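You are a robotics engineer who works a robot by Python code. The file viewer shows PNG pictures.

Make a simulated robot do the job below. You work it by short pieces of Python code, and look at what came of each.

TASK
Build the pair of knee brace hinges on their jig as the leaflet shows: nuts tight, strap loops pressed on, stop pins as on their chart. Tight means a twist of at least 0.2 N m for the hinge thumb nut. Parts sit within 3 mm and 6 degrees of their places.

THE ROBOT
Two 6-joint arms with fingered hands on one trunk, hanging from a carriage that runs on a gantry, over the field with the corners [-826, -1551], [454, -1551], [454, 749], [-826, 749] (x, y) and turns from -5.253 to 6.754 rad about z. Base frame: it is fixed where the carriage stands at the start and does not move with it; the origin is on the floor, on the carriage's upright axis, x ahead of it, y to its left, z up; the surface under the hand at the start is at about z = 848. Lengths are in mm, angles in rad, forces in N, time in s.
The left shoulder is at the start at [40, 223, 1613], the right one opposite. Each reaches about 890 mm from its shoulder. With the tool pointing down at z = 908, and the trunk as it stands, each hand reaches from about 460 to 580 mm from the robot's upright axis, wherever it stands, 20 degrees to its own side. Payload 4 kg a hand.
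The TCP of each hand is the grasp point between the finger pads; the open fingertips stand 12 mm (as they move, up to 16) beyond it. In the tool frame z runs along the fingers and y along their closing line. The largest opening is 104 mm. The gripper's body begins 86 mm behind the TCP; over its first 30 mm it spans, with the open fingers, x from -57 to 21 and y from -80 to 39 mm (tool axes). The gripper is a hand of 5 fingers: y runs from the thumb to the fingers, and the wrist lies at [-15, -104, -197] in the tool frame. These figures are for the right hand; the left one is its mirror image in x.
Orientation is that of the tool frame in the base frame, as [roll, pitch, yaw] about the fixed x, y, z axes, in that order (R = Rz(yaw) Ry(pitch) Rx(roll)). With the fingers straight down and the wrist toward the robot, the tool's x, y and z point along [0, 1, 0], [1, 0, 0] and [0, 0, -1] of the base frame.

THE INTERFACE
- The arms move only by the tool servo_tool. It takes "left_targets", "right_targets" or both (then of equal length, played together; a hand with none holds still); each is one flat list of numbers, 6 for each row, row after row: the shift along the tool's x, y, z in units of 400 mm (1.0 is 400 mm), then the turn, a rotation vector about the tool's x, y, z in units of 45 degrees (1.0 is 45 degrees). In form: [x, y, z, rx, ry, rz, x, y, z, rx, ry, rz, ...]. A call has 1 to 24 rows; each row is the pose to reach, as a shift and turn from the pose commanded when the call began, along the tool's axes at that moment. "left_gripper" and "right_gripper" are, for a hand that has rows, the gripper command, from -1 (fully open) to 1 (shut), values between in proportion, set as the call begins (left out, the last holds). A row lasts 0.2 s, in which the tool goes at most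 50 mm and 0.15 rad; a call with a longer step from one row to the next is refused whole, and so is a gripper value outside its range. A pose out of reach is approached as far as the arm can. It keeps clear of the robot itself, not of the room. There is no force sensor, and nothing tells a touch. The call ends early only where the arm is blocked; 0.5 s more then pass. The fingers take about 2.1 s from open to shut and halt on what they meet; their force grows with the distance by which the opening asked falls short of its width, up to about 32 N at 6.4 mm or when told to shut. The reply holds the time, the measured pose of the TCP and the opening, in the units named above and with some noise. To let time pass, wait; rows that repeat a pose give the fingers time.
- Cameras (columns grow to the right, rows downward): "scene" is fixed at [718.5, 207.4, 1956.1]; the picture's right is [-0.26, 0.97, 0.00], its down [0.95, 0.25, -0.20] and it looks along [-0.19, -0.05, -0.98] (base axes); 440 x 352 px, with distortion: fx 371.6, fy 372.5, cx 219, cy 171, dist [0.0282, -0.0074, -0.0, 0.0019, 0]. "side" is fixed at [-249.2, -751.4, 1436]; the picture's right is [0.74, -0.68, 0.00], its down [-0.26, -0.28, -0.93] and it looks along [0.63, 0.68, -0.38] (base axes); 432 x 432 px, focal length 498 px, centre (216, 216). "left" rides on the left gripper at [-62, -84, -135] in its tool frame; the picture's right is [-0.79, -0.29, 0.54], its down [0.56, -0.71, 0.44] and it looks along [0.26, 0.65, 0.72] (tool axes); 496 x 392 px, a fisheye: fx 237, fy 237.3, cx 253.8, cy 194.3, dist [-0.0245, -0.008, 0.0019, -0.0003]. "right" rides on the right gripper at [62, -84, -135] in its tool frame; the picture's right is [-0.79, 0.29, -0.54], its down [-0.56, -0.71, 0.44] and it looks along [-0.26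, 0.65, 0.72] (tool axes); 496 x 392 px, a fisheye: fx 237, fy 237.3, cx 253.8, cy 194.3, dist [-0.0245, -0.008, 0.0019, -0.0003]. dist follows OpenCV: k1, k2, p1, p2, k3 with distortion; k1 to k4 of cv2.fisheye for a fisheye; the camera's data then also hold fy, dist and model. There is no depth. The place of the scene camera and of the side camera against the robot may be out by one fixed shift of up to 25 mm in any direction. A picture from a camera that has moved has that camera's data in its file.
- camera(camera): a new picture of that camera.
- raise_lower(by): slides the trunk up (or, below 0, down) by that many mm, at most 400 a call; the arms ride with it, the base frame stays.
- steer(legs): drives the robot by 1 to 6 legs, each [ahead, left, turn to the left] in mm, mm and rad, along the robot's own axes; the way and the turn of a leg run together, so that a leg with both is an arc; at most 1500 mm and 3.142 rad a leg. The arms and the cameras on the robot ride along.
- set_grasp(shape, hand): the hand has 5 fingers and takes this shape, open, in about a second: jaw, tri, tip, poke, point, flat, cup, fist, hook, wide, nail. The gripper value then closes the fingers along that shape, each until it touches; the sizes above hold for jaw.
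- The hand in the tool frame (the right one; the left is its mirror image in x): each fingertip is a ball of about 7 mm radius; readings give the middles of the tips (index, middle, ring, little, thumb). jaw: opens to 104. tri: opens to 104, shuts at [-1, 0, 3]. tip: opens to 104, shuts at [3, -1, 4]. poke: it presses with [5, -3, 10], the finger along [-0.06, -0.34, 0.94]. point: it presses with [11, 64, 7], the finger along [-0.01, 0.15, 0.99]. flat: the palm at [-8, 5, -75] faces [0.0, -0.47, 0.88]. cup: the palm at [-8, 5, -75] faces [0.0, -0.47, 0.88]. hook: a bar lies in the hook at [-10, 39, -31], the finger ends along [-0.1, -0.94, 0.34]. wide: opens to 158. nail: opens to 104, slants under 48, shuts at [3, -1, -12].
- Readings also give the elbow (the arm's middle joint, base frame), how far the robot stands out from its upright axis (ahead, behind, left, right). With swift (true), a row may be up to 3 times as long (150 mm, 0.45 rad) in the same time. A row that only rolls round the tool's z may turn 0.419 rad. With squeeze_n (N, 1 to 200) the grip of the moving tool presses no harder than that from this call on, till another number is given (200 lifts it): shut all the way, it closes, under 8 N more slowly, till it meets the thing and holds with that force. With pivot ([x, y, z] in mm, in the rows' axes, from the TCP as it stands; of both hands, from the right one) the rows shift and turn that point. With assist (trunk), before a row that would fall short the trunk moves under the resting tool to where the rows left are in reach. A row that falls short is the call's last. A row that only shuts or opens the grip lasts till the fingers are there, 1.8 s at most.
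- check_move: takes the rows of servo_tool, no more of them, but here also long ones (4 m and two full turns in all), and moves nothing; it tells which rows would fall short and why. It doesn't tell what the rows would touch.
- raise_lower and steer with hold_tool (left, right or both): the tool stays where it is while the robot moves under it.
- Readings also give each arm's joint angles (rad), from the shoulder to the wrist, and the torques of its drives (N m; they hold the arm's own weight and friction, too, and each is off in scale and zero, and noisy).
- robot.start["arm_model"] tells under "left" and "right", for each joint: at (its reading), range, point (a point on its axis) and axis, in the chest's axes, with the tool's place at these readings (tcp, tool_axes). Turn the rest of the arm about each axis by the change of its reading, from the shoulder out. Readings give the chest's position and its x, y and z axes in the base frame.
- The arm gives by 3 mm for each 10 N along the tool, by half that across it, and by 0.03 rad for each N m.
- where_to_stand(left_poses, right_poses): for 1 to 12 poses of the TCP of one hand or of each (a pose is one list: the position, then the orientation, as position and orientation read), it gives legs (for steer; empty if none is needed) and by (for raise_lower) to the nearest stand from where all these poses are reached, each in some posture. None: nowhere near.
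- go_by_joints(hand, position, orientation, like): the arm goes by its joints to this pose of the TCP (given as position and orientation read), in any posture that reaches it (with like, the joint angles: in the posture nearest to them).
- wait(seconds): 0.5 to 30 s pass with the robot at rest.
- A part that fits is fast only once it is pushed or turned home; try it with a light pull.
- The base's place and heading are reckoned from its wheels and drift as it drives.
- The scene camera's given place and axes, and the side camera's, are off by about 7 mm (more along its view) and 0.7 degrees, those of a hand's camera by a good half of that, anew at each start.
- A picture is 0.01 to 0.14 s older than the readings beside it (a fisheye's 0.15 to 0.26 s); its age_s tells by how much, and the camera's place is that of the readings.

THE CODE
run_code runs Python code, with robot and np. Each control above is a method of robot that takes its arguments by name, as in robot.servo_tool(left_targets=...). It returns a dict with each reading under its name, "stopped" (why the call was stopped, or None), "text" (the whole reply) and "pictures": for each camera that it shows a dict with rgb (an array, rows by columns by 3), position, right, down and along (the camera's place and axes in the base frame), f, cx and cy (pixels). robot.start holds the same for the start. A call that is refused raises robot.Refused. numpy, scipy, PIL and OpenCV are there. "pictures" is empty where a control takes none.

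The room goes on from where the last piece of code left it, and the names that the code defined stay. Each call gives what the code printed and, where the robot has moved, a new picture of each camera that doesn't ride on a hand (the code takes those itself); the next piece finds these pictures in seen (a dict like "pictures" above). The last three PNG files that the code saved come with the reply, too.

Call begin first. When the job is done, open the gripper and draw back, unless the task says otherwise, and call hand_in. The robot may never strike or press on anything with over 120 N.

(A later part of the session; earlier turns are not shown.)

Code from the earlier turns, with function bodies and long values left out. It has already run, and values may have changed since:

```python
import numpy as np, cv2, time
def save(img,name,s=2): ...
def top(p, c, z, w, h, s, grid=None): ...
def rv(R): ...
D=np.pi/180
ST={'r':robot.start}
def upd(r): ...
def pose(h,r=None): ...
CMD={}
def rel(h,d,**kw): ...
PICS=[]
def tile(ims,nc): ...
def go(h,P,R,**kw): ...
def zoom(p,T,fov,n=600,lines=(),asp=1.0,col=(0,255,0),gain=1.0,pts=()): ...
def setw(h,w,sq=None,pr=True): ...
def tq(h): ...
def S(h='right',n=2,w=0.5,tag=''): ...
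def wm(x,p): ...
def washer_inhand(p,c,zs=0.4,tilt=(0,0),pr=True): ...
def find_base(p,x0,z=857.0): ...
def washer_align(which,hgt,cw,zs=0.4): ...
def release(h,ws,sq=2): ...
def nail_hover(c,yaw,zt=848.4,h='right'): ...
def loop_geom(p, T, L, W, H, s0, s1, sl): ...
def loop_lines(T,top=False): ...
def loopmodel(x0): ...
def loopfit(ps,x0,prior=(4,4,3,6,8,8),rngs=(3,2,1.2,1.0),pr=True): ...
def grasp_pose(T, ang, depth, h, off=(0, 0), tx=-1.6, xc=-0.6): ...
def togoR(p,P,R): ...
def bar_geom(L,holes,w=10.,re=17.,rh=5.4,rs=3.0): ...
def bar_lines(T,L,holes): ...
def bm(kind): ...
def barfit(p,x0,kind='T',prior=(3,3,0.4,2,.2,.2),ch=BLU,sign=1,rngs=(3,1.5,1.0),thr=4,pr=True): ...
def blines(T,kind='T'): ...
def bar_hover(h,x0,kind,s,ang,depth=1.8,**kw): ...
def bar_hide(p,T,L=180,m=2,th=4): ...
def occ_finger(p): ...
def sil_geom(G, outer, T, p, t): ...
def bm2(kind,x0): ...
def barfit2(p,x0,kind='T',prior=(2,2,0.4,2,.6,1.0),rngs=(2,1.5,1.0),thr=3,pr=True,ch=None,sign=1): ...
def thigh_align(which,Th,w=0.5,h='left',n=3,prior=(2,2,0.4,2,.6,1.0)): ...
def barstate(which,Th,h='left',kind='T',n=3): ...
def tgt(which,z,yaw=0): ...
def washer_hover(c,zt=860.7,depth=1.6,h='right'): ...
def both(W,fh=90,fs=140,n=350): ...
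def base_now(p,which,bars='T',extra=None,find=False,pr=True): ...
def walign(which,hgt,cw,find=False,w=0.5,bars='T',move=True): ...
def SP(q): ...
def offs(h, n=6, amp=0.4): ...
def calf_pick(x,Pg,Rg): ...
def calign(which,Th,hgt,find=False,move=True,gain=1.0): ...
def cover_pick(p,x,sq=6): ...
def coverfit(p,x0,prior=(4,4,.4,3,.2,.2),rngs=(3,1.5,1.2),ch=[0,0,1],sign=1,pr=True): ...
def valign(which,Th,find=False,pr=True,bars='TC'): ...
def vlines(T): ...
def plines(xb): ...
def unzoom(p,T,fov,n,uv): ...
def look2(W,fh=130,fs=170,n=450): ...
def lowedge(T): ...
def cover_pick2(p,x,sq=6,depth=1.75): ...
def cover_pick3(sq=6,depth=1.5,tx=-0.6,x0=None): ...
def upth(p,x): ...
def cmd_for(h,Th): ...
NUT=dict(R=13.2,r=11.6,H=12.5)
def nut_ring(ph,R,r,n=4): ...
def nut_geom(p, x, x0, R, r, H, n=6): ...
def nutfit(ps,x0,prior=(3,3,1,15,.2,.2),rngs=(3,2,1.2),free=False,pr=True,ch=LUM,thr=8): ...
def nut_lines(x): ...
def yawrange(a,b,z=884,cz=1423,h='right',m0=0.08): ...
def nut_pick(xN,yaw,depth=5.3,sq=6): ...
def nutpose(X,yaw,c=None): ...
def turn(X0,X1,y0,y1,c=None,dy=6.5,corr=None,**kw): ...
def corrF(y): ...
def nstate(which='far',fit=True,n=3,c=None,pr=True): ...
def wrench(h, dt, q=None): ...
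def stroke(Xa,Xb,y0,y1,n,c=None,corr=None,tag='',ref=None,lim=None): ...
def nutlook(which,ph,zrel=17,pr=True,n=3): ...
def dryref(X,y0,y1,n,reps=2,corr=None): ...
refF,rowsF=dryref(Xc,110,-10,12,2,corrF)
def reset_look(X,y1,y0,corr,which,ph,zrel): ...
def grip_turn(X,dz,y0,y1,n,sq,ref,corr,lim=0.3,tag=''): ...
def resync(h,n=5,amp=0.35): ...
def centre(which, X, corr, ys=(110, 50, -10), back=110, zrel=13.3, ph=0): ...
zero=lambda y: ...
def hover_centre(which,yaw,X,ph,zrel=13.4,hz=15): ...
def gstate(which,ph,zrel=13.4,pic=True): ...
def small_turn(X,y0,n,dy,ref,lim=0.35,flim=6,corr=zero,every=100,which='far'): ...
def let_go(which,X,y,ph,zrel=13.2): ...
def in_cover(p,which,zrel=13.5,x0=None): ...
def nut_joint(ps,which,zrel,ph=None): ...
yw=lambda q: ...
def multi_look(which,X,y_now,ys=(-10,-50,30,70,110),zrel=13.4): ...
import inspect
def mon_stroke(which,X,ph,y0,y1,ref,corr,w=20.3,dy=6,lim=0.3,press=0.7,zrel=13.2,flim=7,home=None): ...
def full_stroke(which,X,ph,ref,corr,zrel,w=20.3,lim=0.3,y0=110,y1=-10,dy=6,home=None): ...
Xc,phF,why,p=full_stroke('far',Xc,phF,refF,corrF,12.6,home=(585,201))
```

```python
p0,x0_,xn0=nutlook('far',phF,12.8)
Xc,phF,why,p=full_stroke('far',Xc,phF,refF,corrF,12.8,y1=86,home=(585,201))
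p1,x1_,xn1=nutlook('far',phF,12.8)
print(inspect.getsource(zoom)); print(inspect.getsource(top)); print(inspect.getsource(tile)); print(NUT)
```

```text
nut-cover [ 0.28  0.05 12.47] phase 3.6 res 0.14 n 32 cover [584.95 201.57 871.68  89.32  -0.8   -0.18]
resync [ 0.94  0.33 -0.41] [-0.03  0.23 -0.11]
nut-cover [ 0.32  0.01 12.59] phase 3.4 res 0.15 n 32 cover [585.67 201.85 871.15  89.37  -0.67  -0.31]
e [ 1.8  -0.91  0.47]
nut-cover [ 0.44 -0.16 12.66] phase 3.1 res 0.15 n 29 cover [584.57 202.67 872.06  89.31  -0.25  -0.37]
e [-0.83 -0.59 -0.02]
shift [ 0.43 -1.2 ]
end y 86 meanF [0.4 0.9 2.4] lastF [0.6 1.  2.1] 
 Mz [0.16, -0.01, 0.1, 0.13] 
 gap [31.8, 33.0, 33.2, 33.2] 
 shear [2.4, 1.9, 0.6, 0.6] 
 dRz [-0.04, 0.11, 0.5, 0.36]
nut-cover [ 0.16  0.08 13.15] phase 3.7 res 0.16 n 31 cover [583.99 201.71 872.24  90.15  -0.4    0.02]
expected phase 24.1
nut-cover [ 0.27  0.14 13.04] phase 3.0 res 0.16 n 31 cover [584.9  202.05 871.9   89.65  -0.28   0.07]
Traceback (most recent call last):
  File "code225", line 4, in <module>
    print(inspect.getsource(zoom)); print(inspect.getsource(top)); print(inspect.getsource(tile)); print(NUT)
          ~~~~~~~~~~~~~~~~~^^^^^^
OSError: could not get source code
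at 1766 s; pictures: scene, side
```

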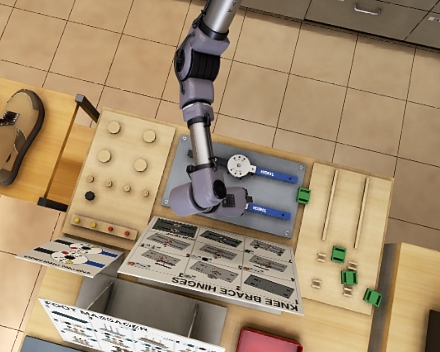

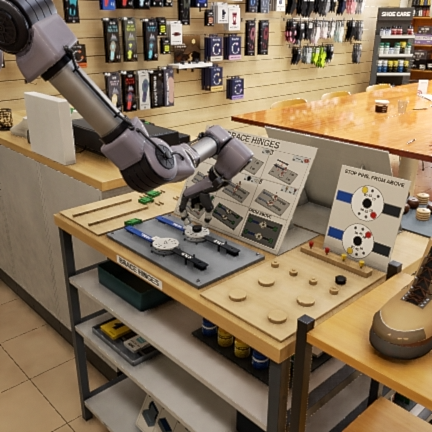

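```python
rel('right',[0,0,12],step=6,verbose=False)
for w in (26,22,20.3,18,15,10):
    setw('right',w,sq=200,pr=False); t=np.array(ST['r']['right_fingertips']); print(w,ST['r']['right_width'],'gap %.1f'%((t[0,1]+t[1,1])/2-t[4,1]),t.round(1).tolist())
setw('right',38,sq=200,pr=False)
print(NUT)
print(ST['r']['text'])
import os; print(os.listdir('/workdir'))
```

```text
26 24.9 gap 40.6 [[6.7, 19.7, 3.8], [-9.8, 19.7, 3.5], [-26.2, -7.4, -54.4], [-42.9, -10.6, -62.1], [-0.3, -20.9, 3.3]]
22 24.8 gap 37.9 [[7.5, 17.7, 4.7], [-10.1, 19.3, 4.9], [-26.3, -6.8, -55.1], [-41.7, -9.0, -61.4], [-0.4, -19.4, 2.1]]
20.3 19.0 gap 34.9 [[6.8, 17.0, 3.6], [-10.5, 16.7, 3.6], [-26.3, -6.8, -55.1], [-42.1, -9.7, -62.0], [0.7, -18.0, 3.5]]
18 17.7 gap 33.5 [[7.3, 16.3, 4.2], [-10.4, 15.8, 4.7], [-26.3, -6.8, -55.1], [-42.1, -9.7, -62.0], [0.3, -17.4, 2.8]]
15 15.4 gap 30.4 [[7.2, 14.7, 4.2], [-10.0, 14.9, 4.2], [-26.3, -6.8, -55.1], [-42.0, -10.1, -61.3], [-0.8, -15.6, 3.5]]
10 8.3 gap 24.4 [[7.0, 11.7, 4.6], [-9.3, 11.8, 4.0], [-26.3, -6.8, -55.1], [-41.5, -9.7, -62.3], [-0.1, -12.7, 3.1]]
{'R': 13.6, 'r': 12.4, 'H': 10.5}
time: 1776.2
left_position: [92.7, 757.9, 1026.4]
left_orientation: [2.793, 0.0, 2.097]
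left_width: 30.0
left_shape: tri
left_fingertips: [[-8.0, 22.1, 4.6], [10.4, 22.5, 4.5], [25.5, -6.8, -54.7], [42.2, -9.0, -61.8], [0.8, -23.5, 3.4]]
left_joint angles: [-0.911, 0.6, 0.0, 2.356, -0.372, -0.538, 0.899]
left_joint torques: [-1.98, 4.84, -0.13, 9.49, -1.36, 0.57, -0.09]
left_elbow: [-355.1, 599.5, 1228.2]
right_position: [583.2, 201.0, 912.1]
right_orientation: [3.121, -0.002, -2.79]
right_width: 37.6
right_shape: tri
right_fingertips: [[8.2, 26.0, 3.3], [-10.2, 26.1, 4.4], [-26.3, -6.8, -55.1], [-41.5, -9.7, -62.3], [-0.1, -27.0, 2.5]]
right_joint angles: [0.239, 0.574, 0.0, 1.372, 1.22, -1.587, -1.473]
right_joint torques: [11.49, 11.58, -0.95, 5.7, -0.07, -0.09, 0.19]
right_elbow: [321.5, 33.5, 1147.9]
trunk travel left (down, up): [-596.0, 204.0]
robot x, y, heading: [-6.7, 322.4, 0.524]
stands out: [511.0, 243.0, 494.0, 560.0]
chest position: [-1.5, 322.3, 1423.7]
chest axes: [[0.8651, 0.5017, 0.0], [-0.5017, 0.8651, 0.0], [0.0, 0.0, 1.0]]
['lib13.py', 'lib9.py', 'lib3.py', 'lib32.py', 'lib12.py', 'lib27.py', 'lib23.py', 'lib18.py', 'lib31b.py', 'lib4.py', 'lib8.py', 'lib29.py', 'lib24.py', 'lib11.py', 'lib31.py', 'lib21.py', 'lib10.py', 'lib6.py', 'lib0.py', 'lib15.py', 'lib30.py', 'lib20.py', 'lib14.py', 'lib2.py', 'lib5.py', 'lib25.py', 'lib26.py', 'lib28.py', 'lib7.py', 'pics', 'lib16.py', 'runs', 'lib1.py', 'lib17.py', 'lib22.py', 'lib19.py']
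at 1776 s; pictures: scene, side
```

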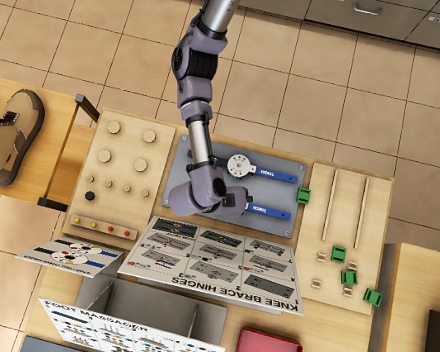

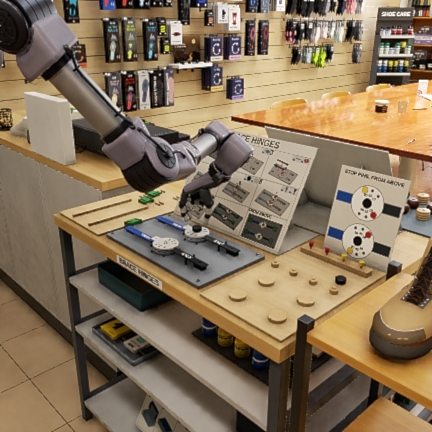

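```python
import re,glob
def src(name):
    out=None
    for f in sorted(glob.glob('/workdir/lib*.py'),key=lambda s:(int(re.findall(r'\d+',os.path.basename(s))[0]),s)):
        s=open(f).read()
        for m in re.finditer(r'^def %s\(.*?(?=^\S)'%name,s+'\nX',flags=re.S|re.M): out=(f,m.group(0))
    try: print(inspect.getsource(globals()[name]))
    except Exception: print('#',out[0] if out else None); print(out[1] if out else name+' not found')
for n in ['tq','wrench','force','setw','play','go','rel','touch','release','S','zoom','top','tile','save','stroke','resync','offs','stand','park','shape']: src(n)
print(os.listdir('/workdir/runs')[:5])
```

```text
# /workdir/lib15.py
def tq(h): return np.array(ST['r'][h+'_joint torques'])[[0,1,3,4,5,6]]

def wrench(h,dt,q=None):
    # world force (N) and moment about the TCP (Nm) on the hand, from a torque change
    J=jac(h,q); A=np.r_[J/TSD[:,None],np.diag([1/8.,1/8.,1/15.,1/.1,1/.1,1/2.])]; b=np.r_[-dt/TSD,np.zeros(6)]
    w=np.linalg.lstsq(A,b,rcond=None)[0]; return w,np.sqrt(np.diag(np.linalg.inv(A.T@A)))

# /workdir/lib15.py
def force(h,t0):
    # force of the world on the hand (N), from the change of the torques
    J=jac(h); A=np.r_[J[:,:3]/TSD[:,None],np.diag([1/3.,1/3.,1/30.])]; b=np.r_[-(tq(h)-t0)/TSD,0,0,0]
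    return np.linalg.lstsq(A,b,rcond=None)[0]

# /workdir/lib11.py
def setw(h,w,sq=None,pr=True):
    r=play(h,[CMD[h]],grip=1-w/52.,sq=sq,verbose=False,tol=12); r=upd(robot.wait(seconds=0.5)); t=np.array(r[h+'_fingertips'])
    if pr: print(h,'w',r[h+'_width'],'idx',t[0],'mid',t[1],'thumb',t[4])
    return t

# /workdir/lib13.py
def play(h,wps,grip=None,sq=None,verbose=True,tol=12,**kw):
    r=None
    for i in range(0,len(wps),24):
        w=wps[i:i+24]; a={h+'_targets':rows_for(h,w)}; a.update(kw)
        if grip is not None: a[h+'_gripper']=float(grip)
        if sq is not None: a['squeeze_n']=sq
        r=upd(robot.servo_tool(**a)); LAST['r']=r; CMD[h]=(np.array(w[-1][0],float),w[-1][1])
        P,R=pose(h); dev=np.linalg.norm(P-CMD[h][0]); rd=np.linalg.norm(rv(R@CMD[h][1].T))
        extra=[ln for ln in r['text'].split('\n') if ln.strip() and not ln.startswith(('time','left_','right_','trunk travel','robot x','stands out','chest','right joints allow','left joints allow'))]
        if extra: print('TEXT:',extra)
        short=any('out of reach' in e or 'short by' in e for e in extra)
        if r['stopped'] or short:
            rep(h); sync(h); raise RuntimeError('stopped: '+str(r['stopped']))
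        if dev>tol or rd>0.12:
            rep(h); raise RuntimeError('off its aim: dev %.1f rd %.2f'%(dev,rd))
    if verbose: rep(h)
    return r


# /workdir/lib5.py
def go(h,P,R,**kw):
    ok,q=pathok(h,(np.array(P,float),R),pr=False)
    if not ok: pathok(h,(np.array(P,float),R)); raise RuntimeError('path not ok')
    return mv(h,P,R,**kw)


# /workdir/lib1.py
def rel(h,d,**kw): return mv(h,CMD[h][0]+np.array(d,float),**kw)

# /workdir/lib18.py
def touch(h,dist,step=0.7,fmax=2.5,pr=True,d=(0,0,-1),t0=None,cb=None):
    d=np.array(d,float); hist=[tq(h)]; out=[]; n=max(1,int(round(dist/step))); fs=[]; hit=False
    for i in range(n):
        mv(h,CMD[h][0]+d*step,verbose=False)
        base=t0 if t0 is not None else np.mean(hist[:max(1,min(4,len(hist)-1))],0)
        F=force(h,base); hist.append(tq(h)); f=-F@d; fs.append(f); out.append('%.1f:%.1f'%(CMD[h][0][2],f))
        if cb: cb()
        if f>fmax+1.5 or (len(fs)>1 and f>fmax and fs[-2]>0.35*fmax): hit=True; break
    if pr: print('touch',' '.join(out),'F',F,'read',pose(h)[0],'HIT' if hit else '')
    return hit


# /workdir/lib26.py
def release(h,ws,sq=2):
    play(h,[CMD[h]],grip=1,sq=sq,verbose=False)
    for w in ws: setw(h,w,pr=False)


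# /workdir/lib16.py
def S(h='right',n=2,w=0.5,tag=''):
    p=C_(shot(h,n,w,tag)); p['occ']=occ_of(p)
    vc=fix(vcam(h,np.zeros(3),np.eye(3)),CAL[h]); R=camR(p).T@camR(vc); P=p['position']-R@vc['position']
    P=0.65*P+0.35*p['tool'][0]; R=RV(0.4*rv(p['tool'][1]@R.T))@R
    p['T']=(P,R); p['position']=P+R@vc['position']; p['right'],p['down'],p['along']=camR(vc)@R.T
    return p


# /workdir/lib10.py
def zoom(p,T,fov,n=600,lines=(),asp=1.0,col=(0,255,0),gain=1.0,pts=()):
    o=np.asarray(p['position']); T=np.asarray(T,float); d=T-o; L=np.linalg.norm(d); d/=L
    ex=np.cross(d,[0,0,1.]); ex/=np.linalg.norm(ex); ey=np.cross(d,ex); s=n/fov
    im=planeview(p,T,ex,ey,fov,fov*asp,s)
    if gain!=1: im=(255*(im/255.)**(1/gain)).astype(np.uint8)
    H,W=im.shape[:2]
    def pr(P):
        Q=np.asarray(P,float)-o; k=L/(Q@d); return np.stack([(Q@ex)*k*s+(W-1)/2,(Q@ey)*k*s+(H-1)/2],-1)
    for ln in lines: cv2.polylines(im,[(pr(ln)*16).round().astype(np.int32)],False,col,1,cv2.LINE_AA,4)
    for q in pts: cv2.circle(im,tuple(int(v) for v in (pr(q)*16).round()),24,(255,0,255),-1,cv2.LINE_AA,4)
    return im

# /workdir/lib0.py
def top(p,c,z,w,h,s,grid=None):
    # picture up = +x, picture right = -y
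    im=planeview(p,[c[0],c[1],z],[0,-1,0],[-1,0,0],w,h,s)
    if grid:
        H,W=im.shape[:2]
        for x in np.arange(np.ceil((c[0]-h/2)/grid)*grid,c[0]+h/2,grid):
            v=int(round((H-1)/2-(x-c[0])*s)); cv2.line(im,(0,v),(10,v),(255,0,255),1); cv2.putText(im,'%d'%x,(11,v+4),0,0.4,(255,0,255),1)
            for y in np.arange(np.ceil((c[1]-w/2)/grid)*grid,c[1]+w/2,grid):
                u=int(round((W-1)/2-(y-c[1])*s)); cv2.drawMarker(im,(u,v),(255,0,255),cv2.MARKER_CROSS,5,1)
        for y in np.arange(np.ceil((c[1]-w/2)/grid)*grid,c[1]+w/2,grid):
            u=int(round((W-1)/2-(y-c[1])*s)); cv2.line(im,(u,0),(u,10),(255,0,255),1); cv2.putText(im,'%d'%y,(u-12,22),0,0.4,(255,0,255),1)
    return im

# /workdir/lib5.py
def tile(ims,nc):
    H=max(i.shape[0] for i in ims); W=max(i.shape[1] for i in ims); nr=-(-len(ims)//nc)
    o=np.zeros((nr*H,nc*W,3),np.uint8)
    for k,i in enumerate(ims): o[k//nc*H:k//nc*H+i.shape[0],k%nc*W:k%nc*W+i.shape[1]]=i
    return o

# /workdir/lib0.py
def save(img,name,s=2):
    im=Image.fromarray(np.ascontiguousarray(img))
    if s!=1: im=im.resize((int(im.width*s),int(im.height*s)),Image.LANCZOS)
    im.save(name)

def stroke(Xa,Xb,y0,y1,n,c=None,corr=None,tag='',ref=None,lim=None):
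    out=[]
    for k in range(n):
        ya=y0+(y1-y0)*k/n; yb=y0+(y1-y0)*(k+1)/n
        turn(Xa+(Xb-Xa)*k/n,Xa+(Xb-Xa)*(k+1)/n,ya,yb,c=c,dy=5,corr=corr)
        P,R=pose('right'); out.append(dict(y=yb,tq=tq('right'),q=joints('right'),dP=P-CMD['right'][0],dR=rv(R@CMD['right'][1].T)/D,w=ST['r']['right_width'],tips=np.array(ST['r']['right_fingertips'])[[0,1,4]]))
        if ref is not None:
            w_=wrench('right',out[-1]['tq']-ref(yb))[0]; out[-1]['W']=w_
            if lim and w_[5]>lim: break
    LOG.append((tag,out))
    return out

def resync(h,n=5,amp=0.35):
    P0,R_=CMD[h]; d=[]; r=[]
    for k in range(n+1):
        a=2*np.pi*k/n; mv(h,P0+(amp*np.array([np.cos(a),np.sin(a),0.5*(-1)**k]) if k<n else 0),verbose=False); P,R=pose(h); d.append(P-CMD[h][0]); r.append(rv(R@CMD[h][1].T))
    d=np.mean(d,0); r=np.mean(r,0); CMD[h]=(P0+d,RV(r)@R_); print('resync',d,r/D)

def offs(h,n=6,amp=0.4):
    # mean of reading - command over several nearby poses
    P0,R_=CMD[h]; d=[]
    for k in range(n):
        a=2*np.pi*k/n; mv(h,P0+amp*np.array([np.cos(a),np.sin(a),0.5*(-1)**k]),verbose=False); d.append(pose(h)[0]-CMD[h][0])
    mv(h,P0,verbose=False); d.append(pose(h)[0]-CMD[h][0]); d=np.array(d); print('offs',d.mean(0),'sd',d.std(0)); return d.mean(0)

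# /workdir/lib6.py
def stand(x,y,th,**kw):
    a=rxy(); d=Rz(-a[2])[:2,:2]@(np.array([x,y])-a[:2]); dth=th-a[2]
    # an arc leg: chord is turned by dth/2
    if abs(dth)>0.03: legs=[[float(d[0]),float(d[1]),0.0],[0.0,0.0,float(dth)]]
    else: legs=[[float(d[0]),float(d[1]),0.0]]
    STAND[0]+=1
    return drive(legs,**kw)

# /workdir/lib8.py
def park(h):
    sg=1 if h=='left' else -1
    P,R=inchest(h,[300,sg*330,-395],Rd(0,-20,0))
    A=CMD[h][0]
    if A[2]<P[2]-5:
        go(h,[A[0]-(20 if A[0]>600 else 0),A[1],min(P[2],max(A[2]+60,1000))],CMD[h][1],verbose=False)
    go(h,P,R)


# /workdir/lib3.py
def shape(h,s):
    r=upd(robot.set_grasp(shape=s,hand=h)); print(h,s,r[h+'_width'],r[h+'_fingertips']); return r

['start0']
at 1776 s; pictures: none, as the robot has not moved
```

```python
resync('right')
Xc,x,xn=hover_centre('far',110,Xc,3,12.8)
go('right',*nutpose(Xc+[0,0,3],110),step=5,verbose=False); go('right',*nutpose(Xc-[0,0,0.5],110),step=1.5,verbose=False)
ims=[]
def gs(tag):
    p,x=gstate('far',3,12.8); t=np.array(ST['r']['right_fingertips'])[[0,1,4]]
    print(tag,'gap %.1f'%((t[0,1]+t[1,1])/2-t[2,1]),t.round(1).tolist(),'F',wrench('right',tq('right')-refF(110))[0].round(2))
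    ims.append(zoom(p,[x[0],x[1],880],70,450,gain=1.8)); return p
gs('open')
for w in (26,21,17.5):
    setw('right',w,sq=200,pr=False); p=gs(w)
save(tile(ims,2),'a.png',1)
```

```text
resync [-0.11  0.77  0.43] [-0.15  0.05  0.09]
nut-cover [ 0.28  0.16 12.9 ] phase 4.1 res 0.15 n 31 cover [584.54 201.82 871.67  89.57  -0.23  -0.04]
e [-0.35 -1.67 -0.29]
nut-cover [ 0.11  0.22 12.85] phase 4.2 res 0.17 n 31 cover [584.41 202.02 873.13  90.05  -0.4    0.08]
e [ 0.29  0.29 -0.96]
cover [584.39 200.16 873.14  90.3   -1.14  -0.28] nut in tool [ 0.05 -0.03 -1.64] radii [27.3 28.1 27. ] w 37.5
open gap 53.0 [[8.2, 26.0, 3.3], [-10.2, 26.1, 4.4], [-0.1, -27.0, 2.5]] F [ 0.99  1.06  0.09 -0.24  0.21  0.22]
cover [584.44 200.57 872.62  90.78  -0.81  -0.68] nut in tool [-0.1   0.41 -1.19] radii [21.6 22.2 21.6] w 26.8
26 gap 41.7 [[6.4, 21.0, 4.0], [-10.6, 20.0, 2.6], [0.2, -21.2, 2.9]] F [ 0.77  1.2  -1.37 -0.26  0.17  0.12]
cover [585.03 201.18 873.28  89.37  -0.34  -0.12] nut in tool [-0.68  1.12 -0.89] radii [17.3 18.5 18.8] w 21.6
21 gap 34.5 [[6.8, 16.7, 4.1], [-10.5, 16.8, 3.2], [-0.2, -17.7, 2.6]] F [ 1.6  -0.6  -2.24 -0.23  0.25  0.28]
cover [584.88 201.18 873.5   89.13  -0.32  -0.75] nut in tool [-0.6   1.1  -1.05] radii [16.5 17.8 17.5] w 20.4
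17.5 gap 32.3 [[6.9, 15.8, 2.8], [-10.3, 16.0, 2.3], [0.0, -16.4, 3.6]] F [ 0.1  -1.84 -0.6  -0.15  0.2   0.1 ]
at 1790 s; pictures: scene, side, a.png
```

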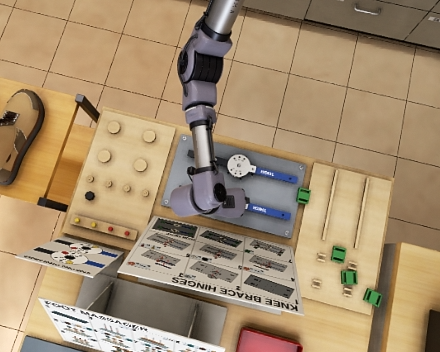

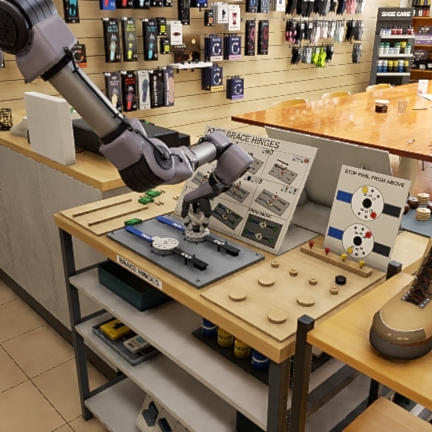

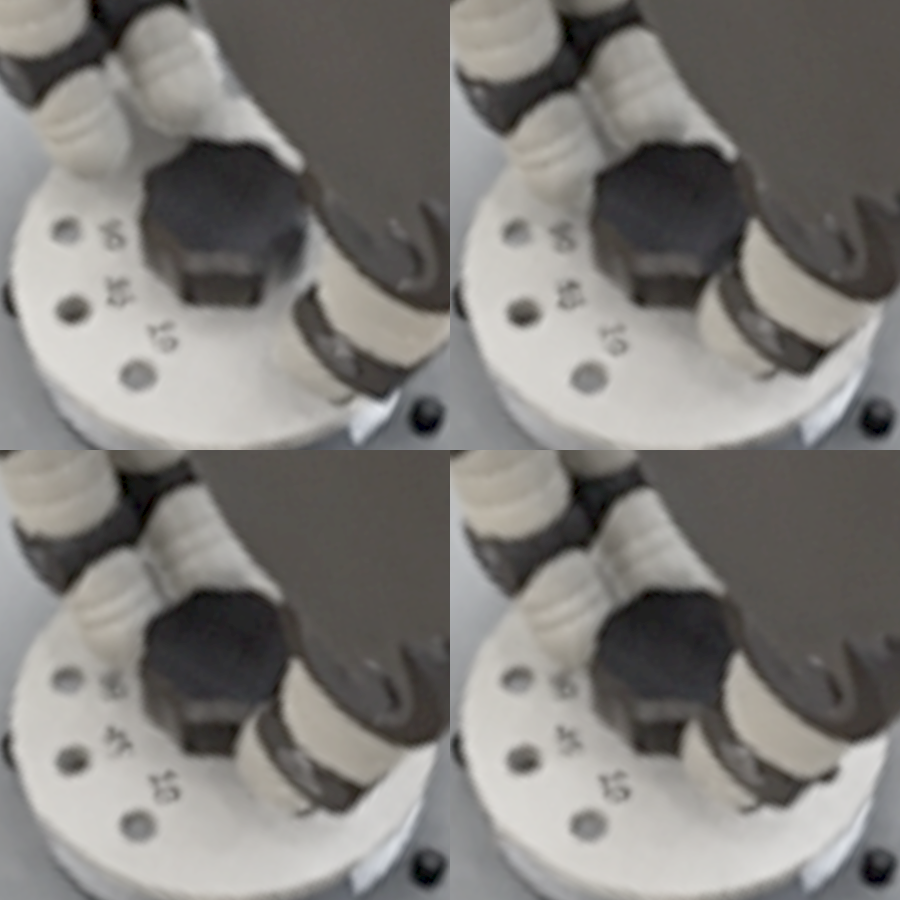

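```python
cr=lambda y: corrF(y)-corrF(110)
y,W=small_turn(Xc-[0,0,0.5],110,10,2.5,refF,lim=0.4,flim=7,corr=cr)
print(W[:,5].mean()); ims=[]; p=gs('t')
save(tile(ims,1),'a.png',1)
```

```text
107.5 F [-0.1 -2.7  1.4] Mz 0.03 dRz 0.07 dP [ 0.2 -0.9  1.2] tips [6.8, 15.1, 2.5, -10.4, 16.8, 3.6, -0.9, -17.2, 3.6] 19.8
105.0 F [ 0.  -2.7 -0.3] Mz 0.11 dRz 0.10 dP [-0.  -0.9  1.4] tips [7.1, 15.5, 4.1, -10.4, 16.8, 3.6, -0.9, -17.2, 3.6] 19.2
102.5 F [-0.  -2.1 -0.4] Mz 0.28 dRz 0.14 dP [-0.  -0.6  1.5] tips [7.1, 15.5, 4.1, -10.4, 16.8, 3.6, -1.1, -18.5, 3.2] 19.1
100.0 F [ 0.3 -1.8  1.5] Mz 0.27 dRz 0.29 dP [-0.9  0.4  1.1] tips [7.1, 15.5, 4.1, -10.1, 18.1, 4.3, -1.1, -18.5, 3.2] 18.9
 97.5 F [-0.1 -2.1  2.1] Mz 0.18 dRz 0.10 dP [-1.1  0.3  0.9] tips [7.1, 15.5, 4.1, -10.0, 17.4, 2.7, -1.1, -18.5, 3.2] 19.1
 95.0 F [-0.1 -1.5  2.2] Mz 0.10 dRz 0.36 dP [-0.9  0.2  0.9] tips [7.1, 15.5, 4.1, -10.0, 17.4, 2.7, -0.1, -18.4, 3.2] 19.0
 92.5 F [ 0.  -2.7  1.5] Mz 0.09 dRz 0.57 dP [-1.   0.4  0.8] tips [7.1, 15.5, 4.1, -10.0, 17.4, 2.7, -0.1, -18.4, 3.2] 19.2
 90.0 F [-0.  -2.6  2.7] Mz 0.08 dRz 0.03 dP [-0.9  0.1  0.6] tips [7.1, 15.5, 4.1, -10.0, 17.4, 2.7, 0.0, -17.1, 3.2] 20.0
 87.5 F [-1.2 -2.6  2.8] Mz 0.14 dRz 0.35 dP [ 0.3 -0.6  0. ] tips [6.4, 14.9, 3.4, -10.0, 17.4, 2.7, 0.0, -17.1, 3.2] 20.4
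 85.0 F [-2.5 -3.8  5.6] Mz 0.12 dRz 0.15 dP [ 0.3 -0.7  0.1] tips [6.1, 15.1, 3.3, -10.0, 17.4, 2.7, 0.0, -17.1, 3.2] 19.3
0.13858472563864357
cover [584.26 201.65 872.53  89.93  -0.61   0.02] nut in tool [-0.74  0.55 -0.8 ] radii [16.1 19.2 17.7] w 19.7
t gap 33.4 [[6.1, 15.1, 3.3], [-10.0, 17.4, 2.7], [0.0, -17.1, 3.2]] F [ 0.24 -0.61  1.55 -0.35  0.47  0.54]
at 1799 s; pictures: scene, side, a.png
```

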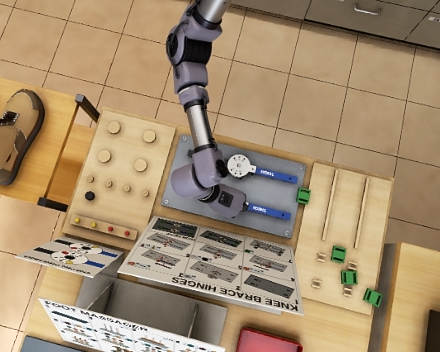

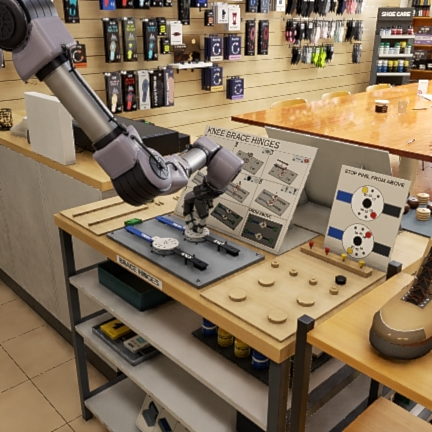

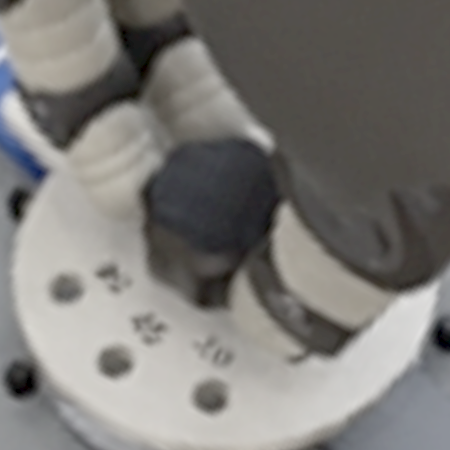

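```python
X2=Xc-[0,0,0.5]
def rd_(y):
    W=wrench('right',tq('right')-refF(y))[0]; t=np.array(ST['r']['right_fingertips'])[[0,1,4]]; P,R=pose('right')
    return 't %.2f Mz %.2f tq6 %.2f F %s gap %.1f dRz %.2f'%(ST['r']['time'],W[5],tq('right')[5],W[:3].round(1),(t[0,1]+t[1,1])/2-t[2,1],rv(R@CMD['right'][1].T)[2]/D)
y=85
for k in range(2):
    print('before',rd_(y))
    turn(X2,X2,y,y-16,dy=8.1,corr=cr); y-=16; print(y,rd_(y))
    for j in range(4):
        upd(robot.wait(seconds=0.5)); print('   ',rd_(y))
ims=[]; p=gs('t'); save(tile(ims,1),'a.png',1)
```

```text
before t 1798.90 Mz 0.16 tq6 0.32 F [-1.7 -2.6  3.6] gap 33.4 dRz 0.15
69 t 1799.80 Mz 0.13 tq6 0.27 F [-1.9 -2.   2.1] gap 29.4 dRz -0.00
    t 1800.30 Mz -0.15 tq6 0.15 F [-1.2 -1.1  1.6] gap 30.8 dRz 0.05
    t 1800.80 Mz 0.07 tq6 0.25 F [-0.5 -1.   1.2] gap 30.6 dRz 0.05
    t 1801.30 Mz -0.01 tq6 0.23 F [-2.2 -0.7  2.1] gap 30.4 dRz 0.05
    t 1801.90 Mz 0.01 tq6 0.26 F [-1.8 -1.2  3.4] gap 31.7 dRz 0.05
before t 1801.90 Mz 0.01 tq6 0.26 F [-1.8 -1.2  3.4] gap 31.7 dRz 0.05
53 t 1802.80 Mz -0.07 tq6 0.12 F [-2.8  0.1  2.7] gap 32.5 dRz -0.16
    t 1803.40 Mz -0.02 tq6 0.19 F [-3.5 -1.3  4.3] gap 33.0 dRz -0.22
    t 1804.00 Mz -0.06 tq6 0.12 F [-2.2 -0.7  3.7] gap 32.4 dRz -0.16
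    t 1804.60 Mz 0.05 tq6 0.26 F [-2.4 -0.6  3.2] gap 32.5 dRz -0.16
    t 1805.20 Mz -0.06 tq6 0.18 F [-2.  -1.6  4.2] gap 34.5 dRz -0.16
cover [584.76 199.66 871.03  89.14   1.25  -0.7 ] nut in tool [-2.17 -1.91  1.24] radii [20.  19.5 17.4] w 17.9
t gap 34.8 [[7.8, 15.4, 4.1], [-10.0, 15.9, 4.1], [0.7, -19.1, 2.9]] F [ 0.33  0.81  3.9  -0.31  0.82  0.35]
at 1806 s; pictures: scene, side, a.png
```

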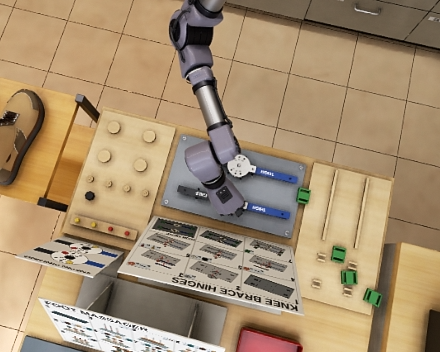

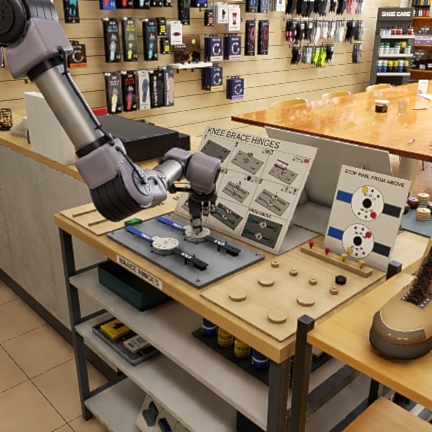

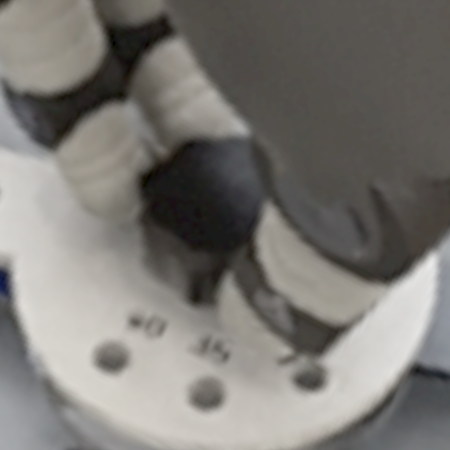

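```python
p,x,xn=let_go('far',Xc,53,3,12.8)
ps=multi_look('far',Xc,53,ys=(53,-10,-50,30,70,110),zrel=12.8)
save(tile([zoom(q,[x[0],x[1],880],50,400,gain=2.2) for q in ps],3),'a.png',1)
```

```text
nut-cover [ 0.07  0.34 13.8 ] phase 41.6 res 0.16 n 28 cover [583.59 200.32 872.43  89.71  -0.46   0.18]
all [ 0.51  0.5  12.98 42.53  0.21]
pair [ 0.54  0.5  12.84 42.27  0.18]
at 1825 s; pictures: scene, side, a.png
```

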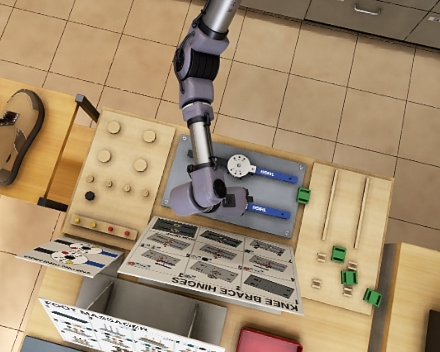

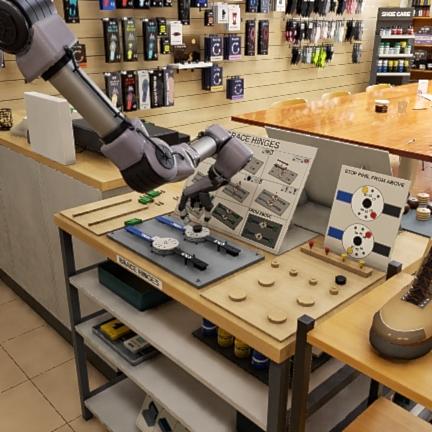

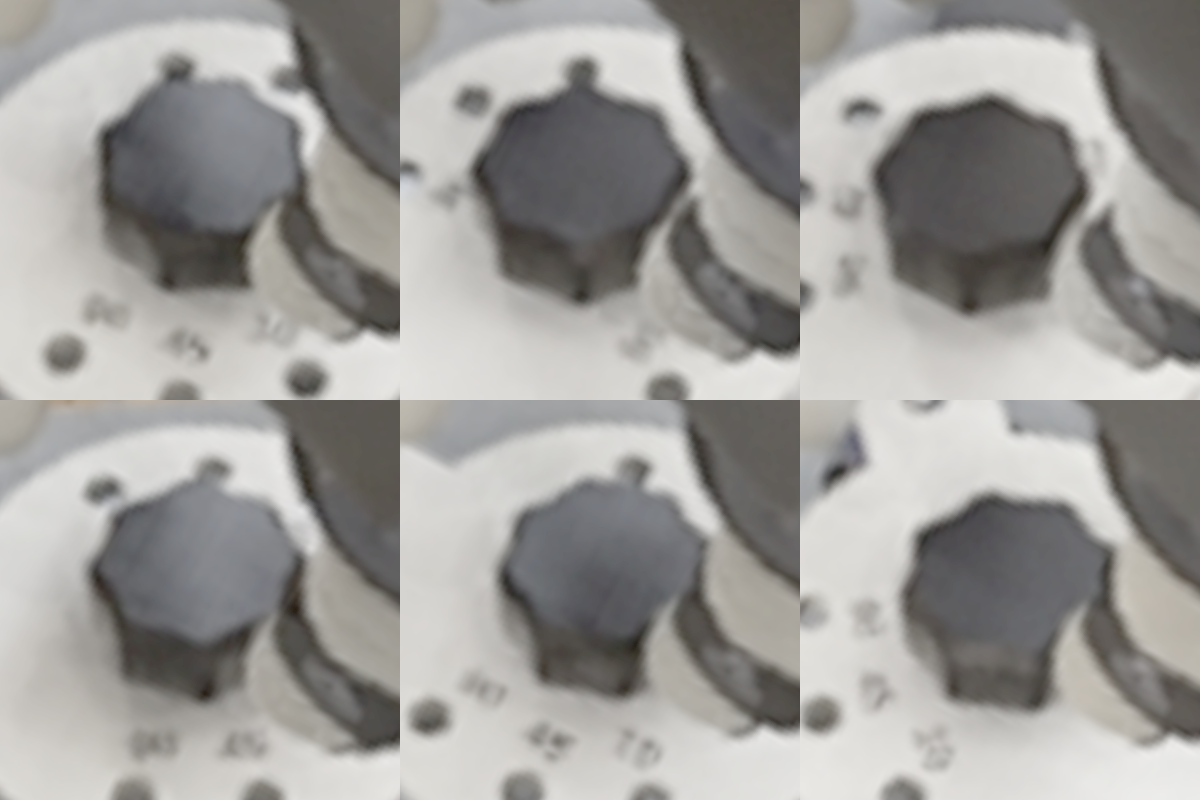

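```python
def grip_at(which,X,ph,y0,zrel,w=17.5,press=0.5,home=None,sq=200):
    resync('right'); X,x,xn=hover_centre(which,y0,X,ph,zrel)
    go('right',*nutpose(X+[0,0,3],y0),step=5,verbose=False); X2=X-[0,0,press]; go('right',*nutpose(X2,y0),step=1.5,verbose=False)
    setw('right',27,sq=sq,pr=False); setw('right',w,pr=False)
    if home is not None:
        sh=np.clip(np.asarray(home)-x[:2],-1.0,1.0); X2=X2+[sh[0],sh[1],0]; go('right',*nutpose(X2,y0),verbose=False)
    return X2,xn
def toolview(p,c=(0,0,2),fov=44,n=300,gain=2.4):
    P,R=p['T']; return zoom(p,P+R@np.array(c,float),fov,n,gain=gain)
def steps(X2,y0,y,n,dy,ref,corr,flim=7,sub=5,gmin=28,lim=9):
    ims=[]; cr=lambda y: corr(y)-corr(y0); out=[]
    for k in range(n+1):
        if k: turn(X2,X2,y,y-dy,dy=sub,corr=cr); y-=dy
        Ws=[wrench('right',tq('right')-ref(y))[0]]; p=S('right',1); upd(robot.wait(seconds=0.5)); Ws.append(wrench('right',tq('right')-ref(y))[0]); W=np.mean(Ws,0)
        t=np.array(ST['r']['right_fingertips'])[[0,1,4]]; gap=(t[0,1]+t[1,1])/2-t[2,1]
        print('%5.1f Mz %.2f %.2f F %s gap %.1f w %.1f'%(y,Ws[0][5],Ws[1][5],W[:3].round(1),gap,ST['r']['right_width']),t.ravel().round(1).tolist()); out.append(W)
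        im=toolview(p); cv2.putText(im,'%d'%y,(5,18),0,0.6,(255,0,0),2); ims.append(im)
        if np.hypot(*W[:2])>flim or gap<gmin or (k and W[5]>lim): print('stop'); break
    return y,ims,np.array(out)
X2,xn=grip_at('far',Xc,43,110,12.9)
y,ims,W=steps(X2,110,110,11,10,refF,corrF)
save(tile(ims,4),'a.png',1)
```

```text
resync [-0.41  0.19 -0.01] [-0.05  0.   -0.2 ]
nut-cover [ 0.28  0.21 13.15] phase 41.0 res 0.21 n 32 cover [584.58 199.71 872.29  90.17  -0.66  -0.24]
e [ 0.81  2.7  -0.18]
nut-cover [ 0.44  0.01 13.66] phase 43.3 res 0.14 n 31 cover [584.99 200.14 872.48  89.5   -0.31  -0.12]
e [-0.74 -0.6   0.81]
110.0 Mz 0.27 0.12 F [-1.2  0.4  0.3] gap 28.8 w 16.5 [7.0, 12.3, 4.0, -9.9, 15.4, 3.5, 2.2, -14.9, 1.9]
100.0 Mz 0.05 0.04 F [-1.5  0.1  3. ] gap 34.1 w 18.8 [6.5, 14.6, 4.4, -9.3, 17.2, 3.7, 1.5, -18.2, 3.1]
 90.0 Mz 0.07 -0.02 F [-3.5 -0.8  3.9] gap 30.5 w 16.9 [7.0, 13.8, 3.9, -10.7, 16.4, 4.8, 0.6, -15.4, 2.4]
 80.0 Mz 0.02 -0.11 F [-2.9 -0.4  4.1] gap 33.8 w 17.8 [6.9, 15.5, 3.8, -10.5, 17.4, 3.8, 0.7, -17.3, 3.6]
 70.0 Mz 0.16 -0.02 F [-5.1 -0.1  4.9] gap 34.2 w 16.9 [6.9, 16.1, 3.9, -9.9, 16.7, 4.2, 0.6, -17.8, 4.3]
 60.0 Mz -0.05 -0.05 F [-1.8  0.6  2.5] gap 34.2 w 19.1 [7.3, 15.9, 3.4, -9.6, 17.3, 3.8, 0.7, -17.6, 2.7]
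 50.0 Mz -0.05 0.00 F [-2.2  1.8  3.5] gap 30.6 w 15.2 [6.8, 13.4, 4.3, -9.7, 15.5, 4.2, 0.5, -16.2, 3.2]
 40.0 Mz 0.06 -0.05 F [-1.   1.6  2.2] gap 31.1 w 13.1 [6.2, 12.0, 4.8, -9.3, 14.3, 5.7, -0.6, -18.0, 2.6]
 30.0 Mz -0.14 0.05 F [-1.4  1.7  3.2] gap 34.8 w 16.6 [7.3, 16.5, 4.3, -10.2, 17.0, 3.9, -0.6, -18.0, 2.6]
 20.0 Mz -0.05 -0.08 F [-2.   0.3  3.4] gap 34.5 w 16.6 [7.3, 16.5, 4.3, -10.2, 16.6, 4.4, -0.9, -18.0, 3.0]
 10.0 Mz 0.01 -0.01 F [-1.1 -1.5  4.2] gap 34.3 w 16.2 [6.9, 17.3, 5.1, -10.2, 16.0, 3.3, -1.0, -17.7, 3.5]
  0.0 Mz -0.01 -0.04 F [-0.8 -0.5  2.6] gap 34.3 w 16.1 [6.9, 17.3, 5.1, -10.2, 16.0, 3.3, -1.0, -17.7, 3.5]
at 1861 s; pictures: scene, side, a.png
```

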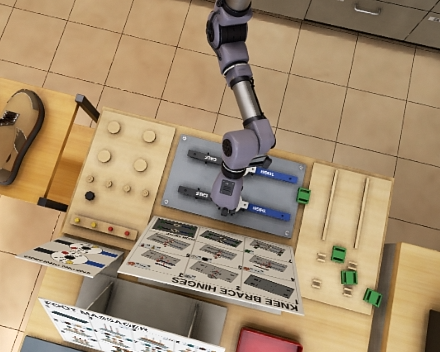

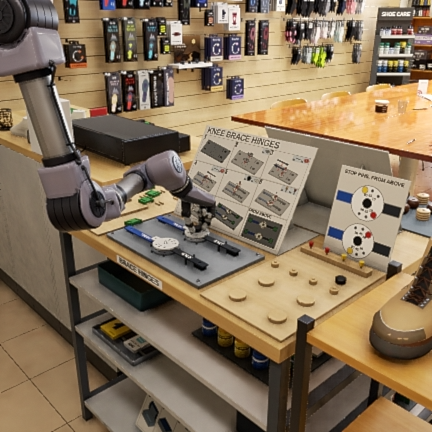

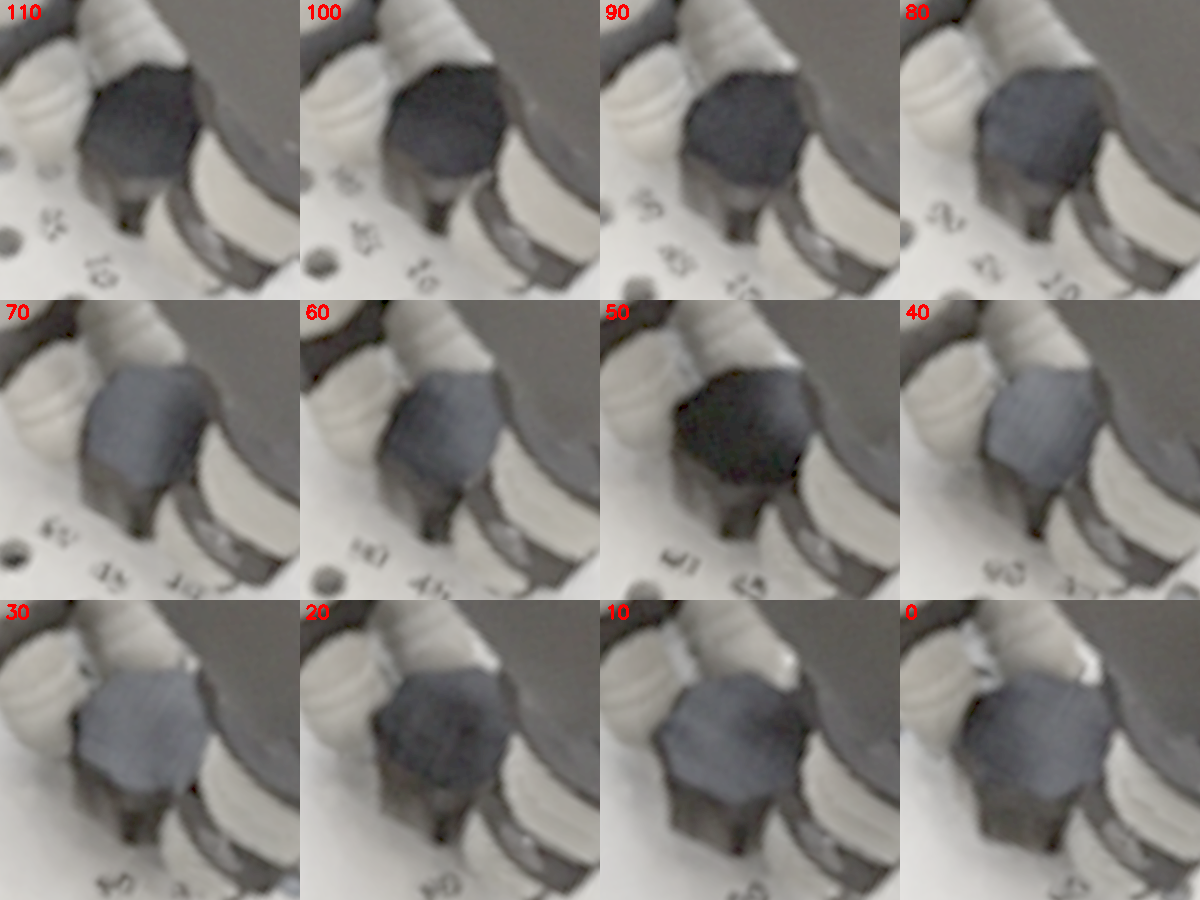

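```python
Xc=X2+[0,0,0.5]
p,x,xn=let_go('far',Xc,0,30,12.8)
ps=multi_look('far',Xc,0,ys=(-10,-50,30,70,110),zrel=12.8)
src('SP'); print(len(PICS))
cand=[]
for i,q in enumerate(PICS):
    try:
        q2=SP(q) if 'tool' in q else q
        d=np.array([675,-210,855.])-np.asarray(q2['position']); L=np.linalg.norm(d)
        if L<330 and (d@np.asarray(q2['along']))/L>0.55: cand.append((round(L),i,round(np.degrees(np.arcsin(-d[2]/L)))))
    except Exception as e: pass
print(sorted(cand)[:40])
```

```text
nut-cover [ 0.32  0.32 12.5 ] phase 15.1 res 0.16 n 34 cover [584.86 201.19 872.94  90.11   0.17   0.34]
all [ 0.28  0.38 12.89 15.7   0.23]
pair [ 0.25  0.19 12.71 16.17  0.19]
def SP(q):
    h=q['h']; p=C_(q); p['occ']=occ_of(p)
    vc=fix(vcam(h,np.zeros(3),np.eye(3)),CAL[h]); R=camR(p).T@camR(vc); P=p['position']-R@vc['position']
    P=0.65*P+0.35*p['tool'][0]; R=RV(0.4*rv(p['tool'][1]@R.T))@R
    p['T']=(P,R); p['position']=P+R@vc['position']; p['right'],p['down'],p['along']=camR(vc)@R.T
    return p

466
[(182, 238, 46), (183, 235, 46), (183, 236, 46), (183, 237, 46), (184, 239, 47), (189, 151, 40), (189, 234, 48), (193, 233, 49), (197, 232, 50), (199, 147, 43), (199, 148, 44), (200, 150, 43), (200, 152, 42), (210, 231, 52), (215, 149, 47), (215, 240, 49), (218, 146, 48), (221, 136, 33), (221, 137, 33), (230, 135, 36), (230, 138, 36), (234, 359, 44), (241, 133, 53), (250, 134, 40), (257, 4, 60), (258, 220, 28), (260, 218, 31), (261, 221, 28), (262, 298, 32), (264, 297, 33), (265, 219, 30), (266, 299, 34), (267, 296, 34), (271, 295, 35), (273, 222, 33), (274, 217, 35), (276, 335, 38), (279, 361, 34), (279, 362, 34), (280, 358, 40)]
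at 1879 s; pictures: scene, side
```

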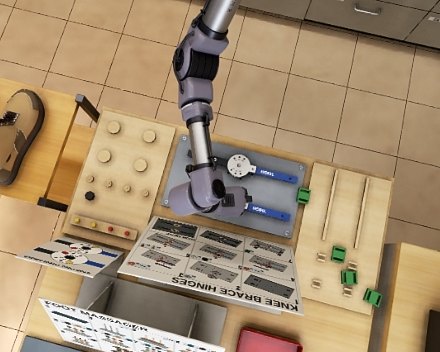

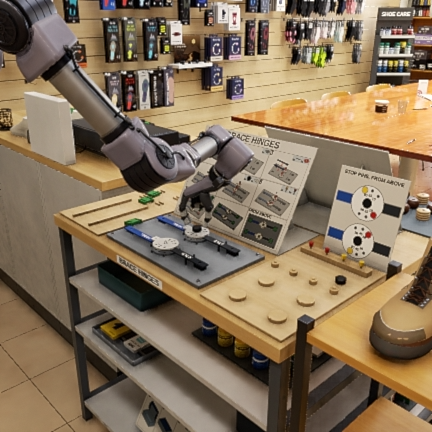

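```python
ims=[zoom(SP(PICS[i]),[675,-210,853],50,400,gain=2.2) for i in (238,151,136,137,135,220)]
save(tile(ims,3),'a.png',1)
ims=[zoom(q,[x[0],x[1],879],50,400,gain=2.2) for q in ps]
save(tile(ims,3),'b.png',1)
sd=seen['side']; im=sd['rgb'][170:300,170:380]; save(im,'c.png',5)
```

```text
at 1879 s; pictures: a.png, b.png, c.png
```

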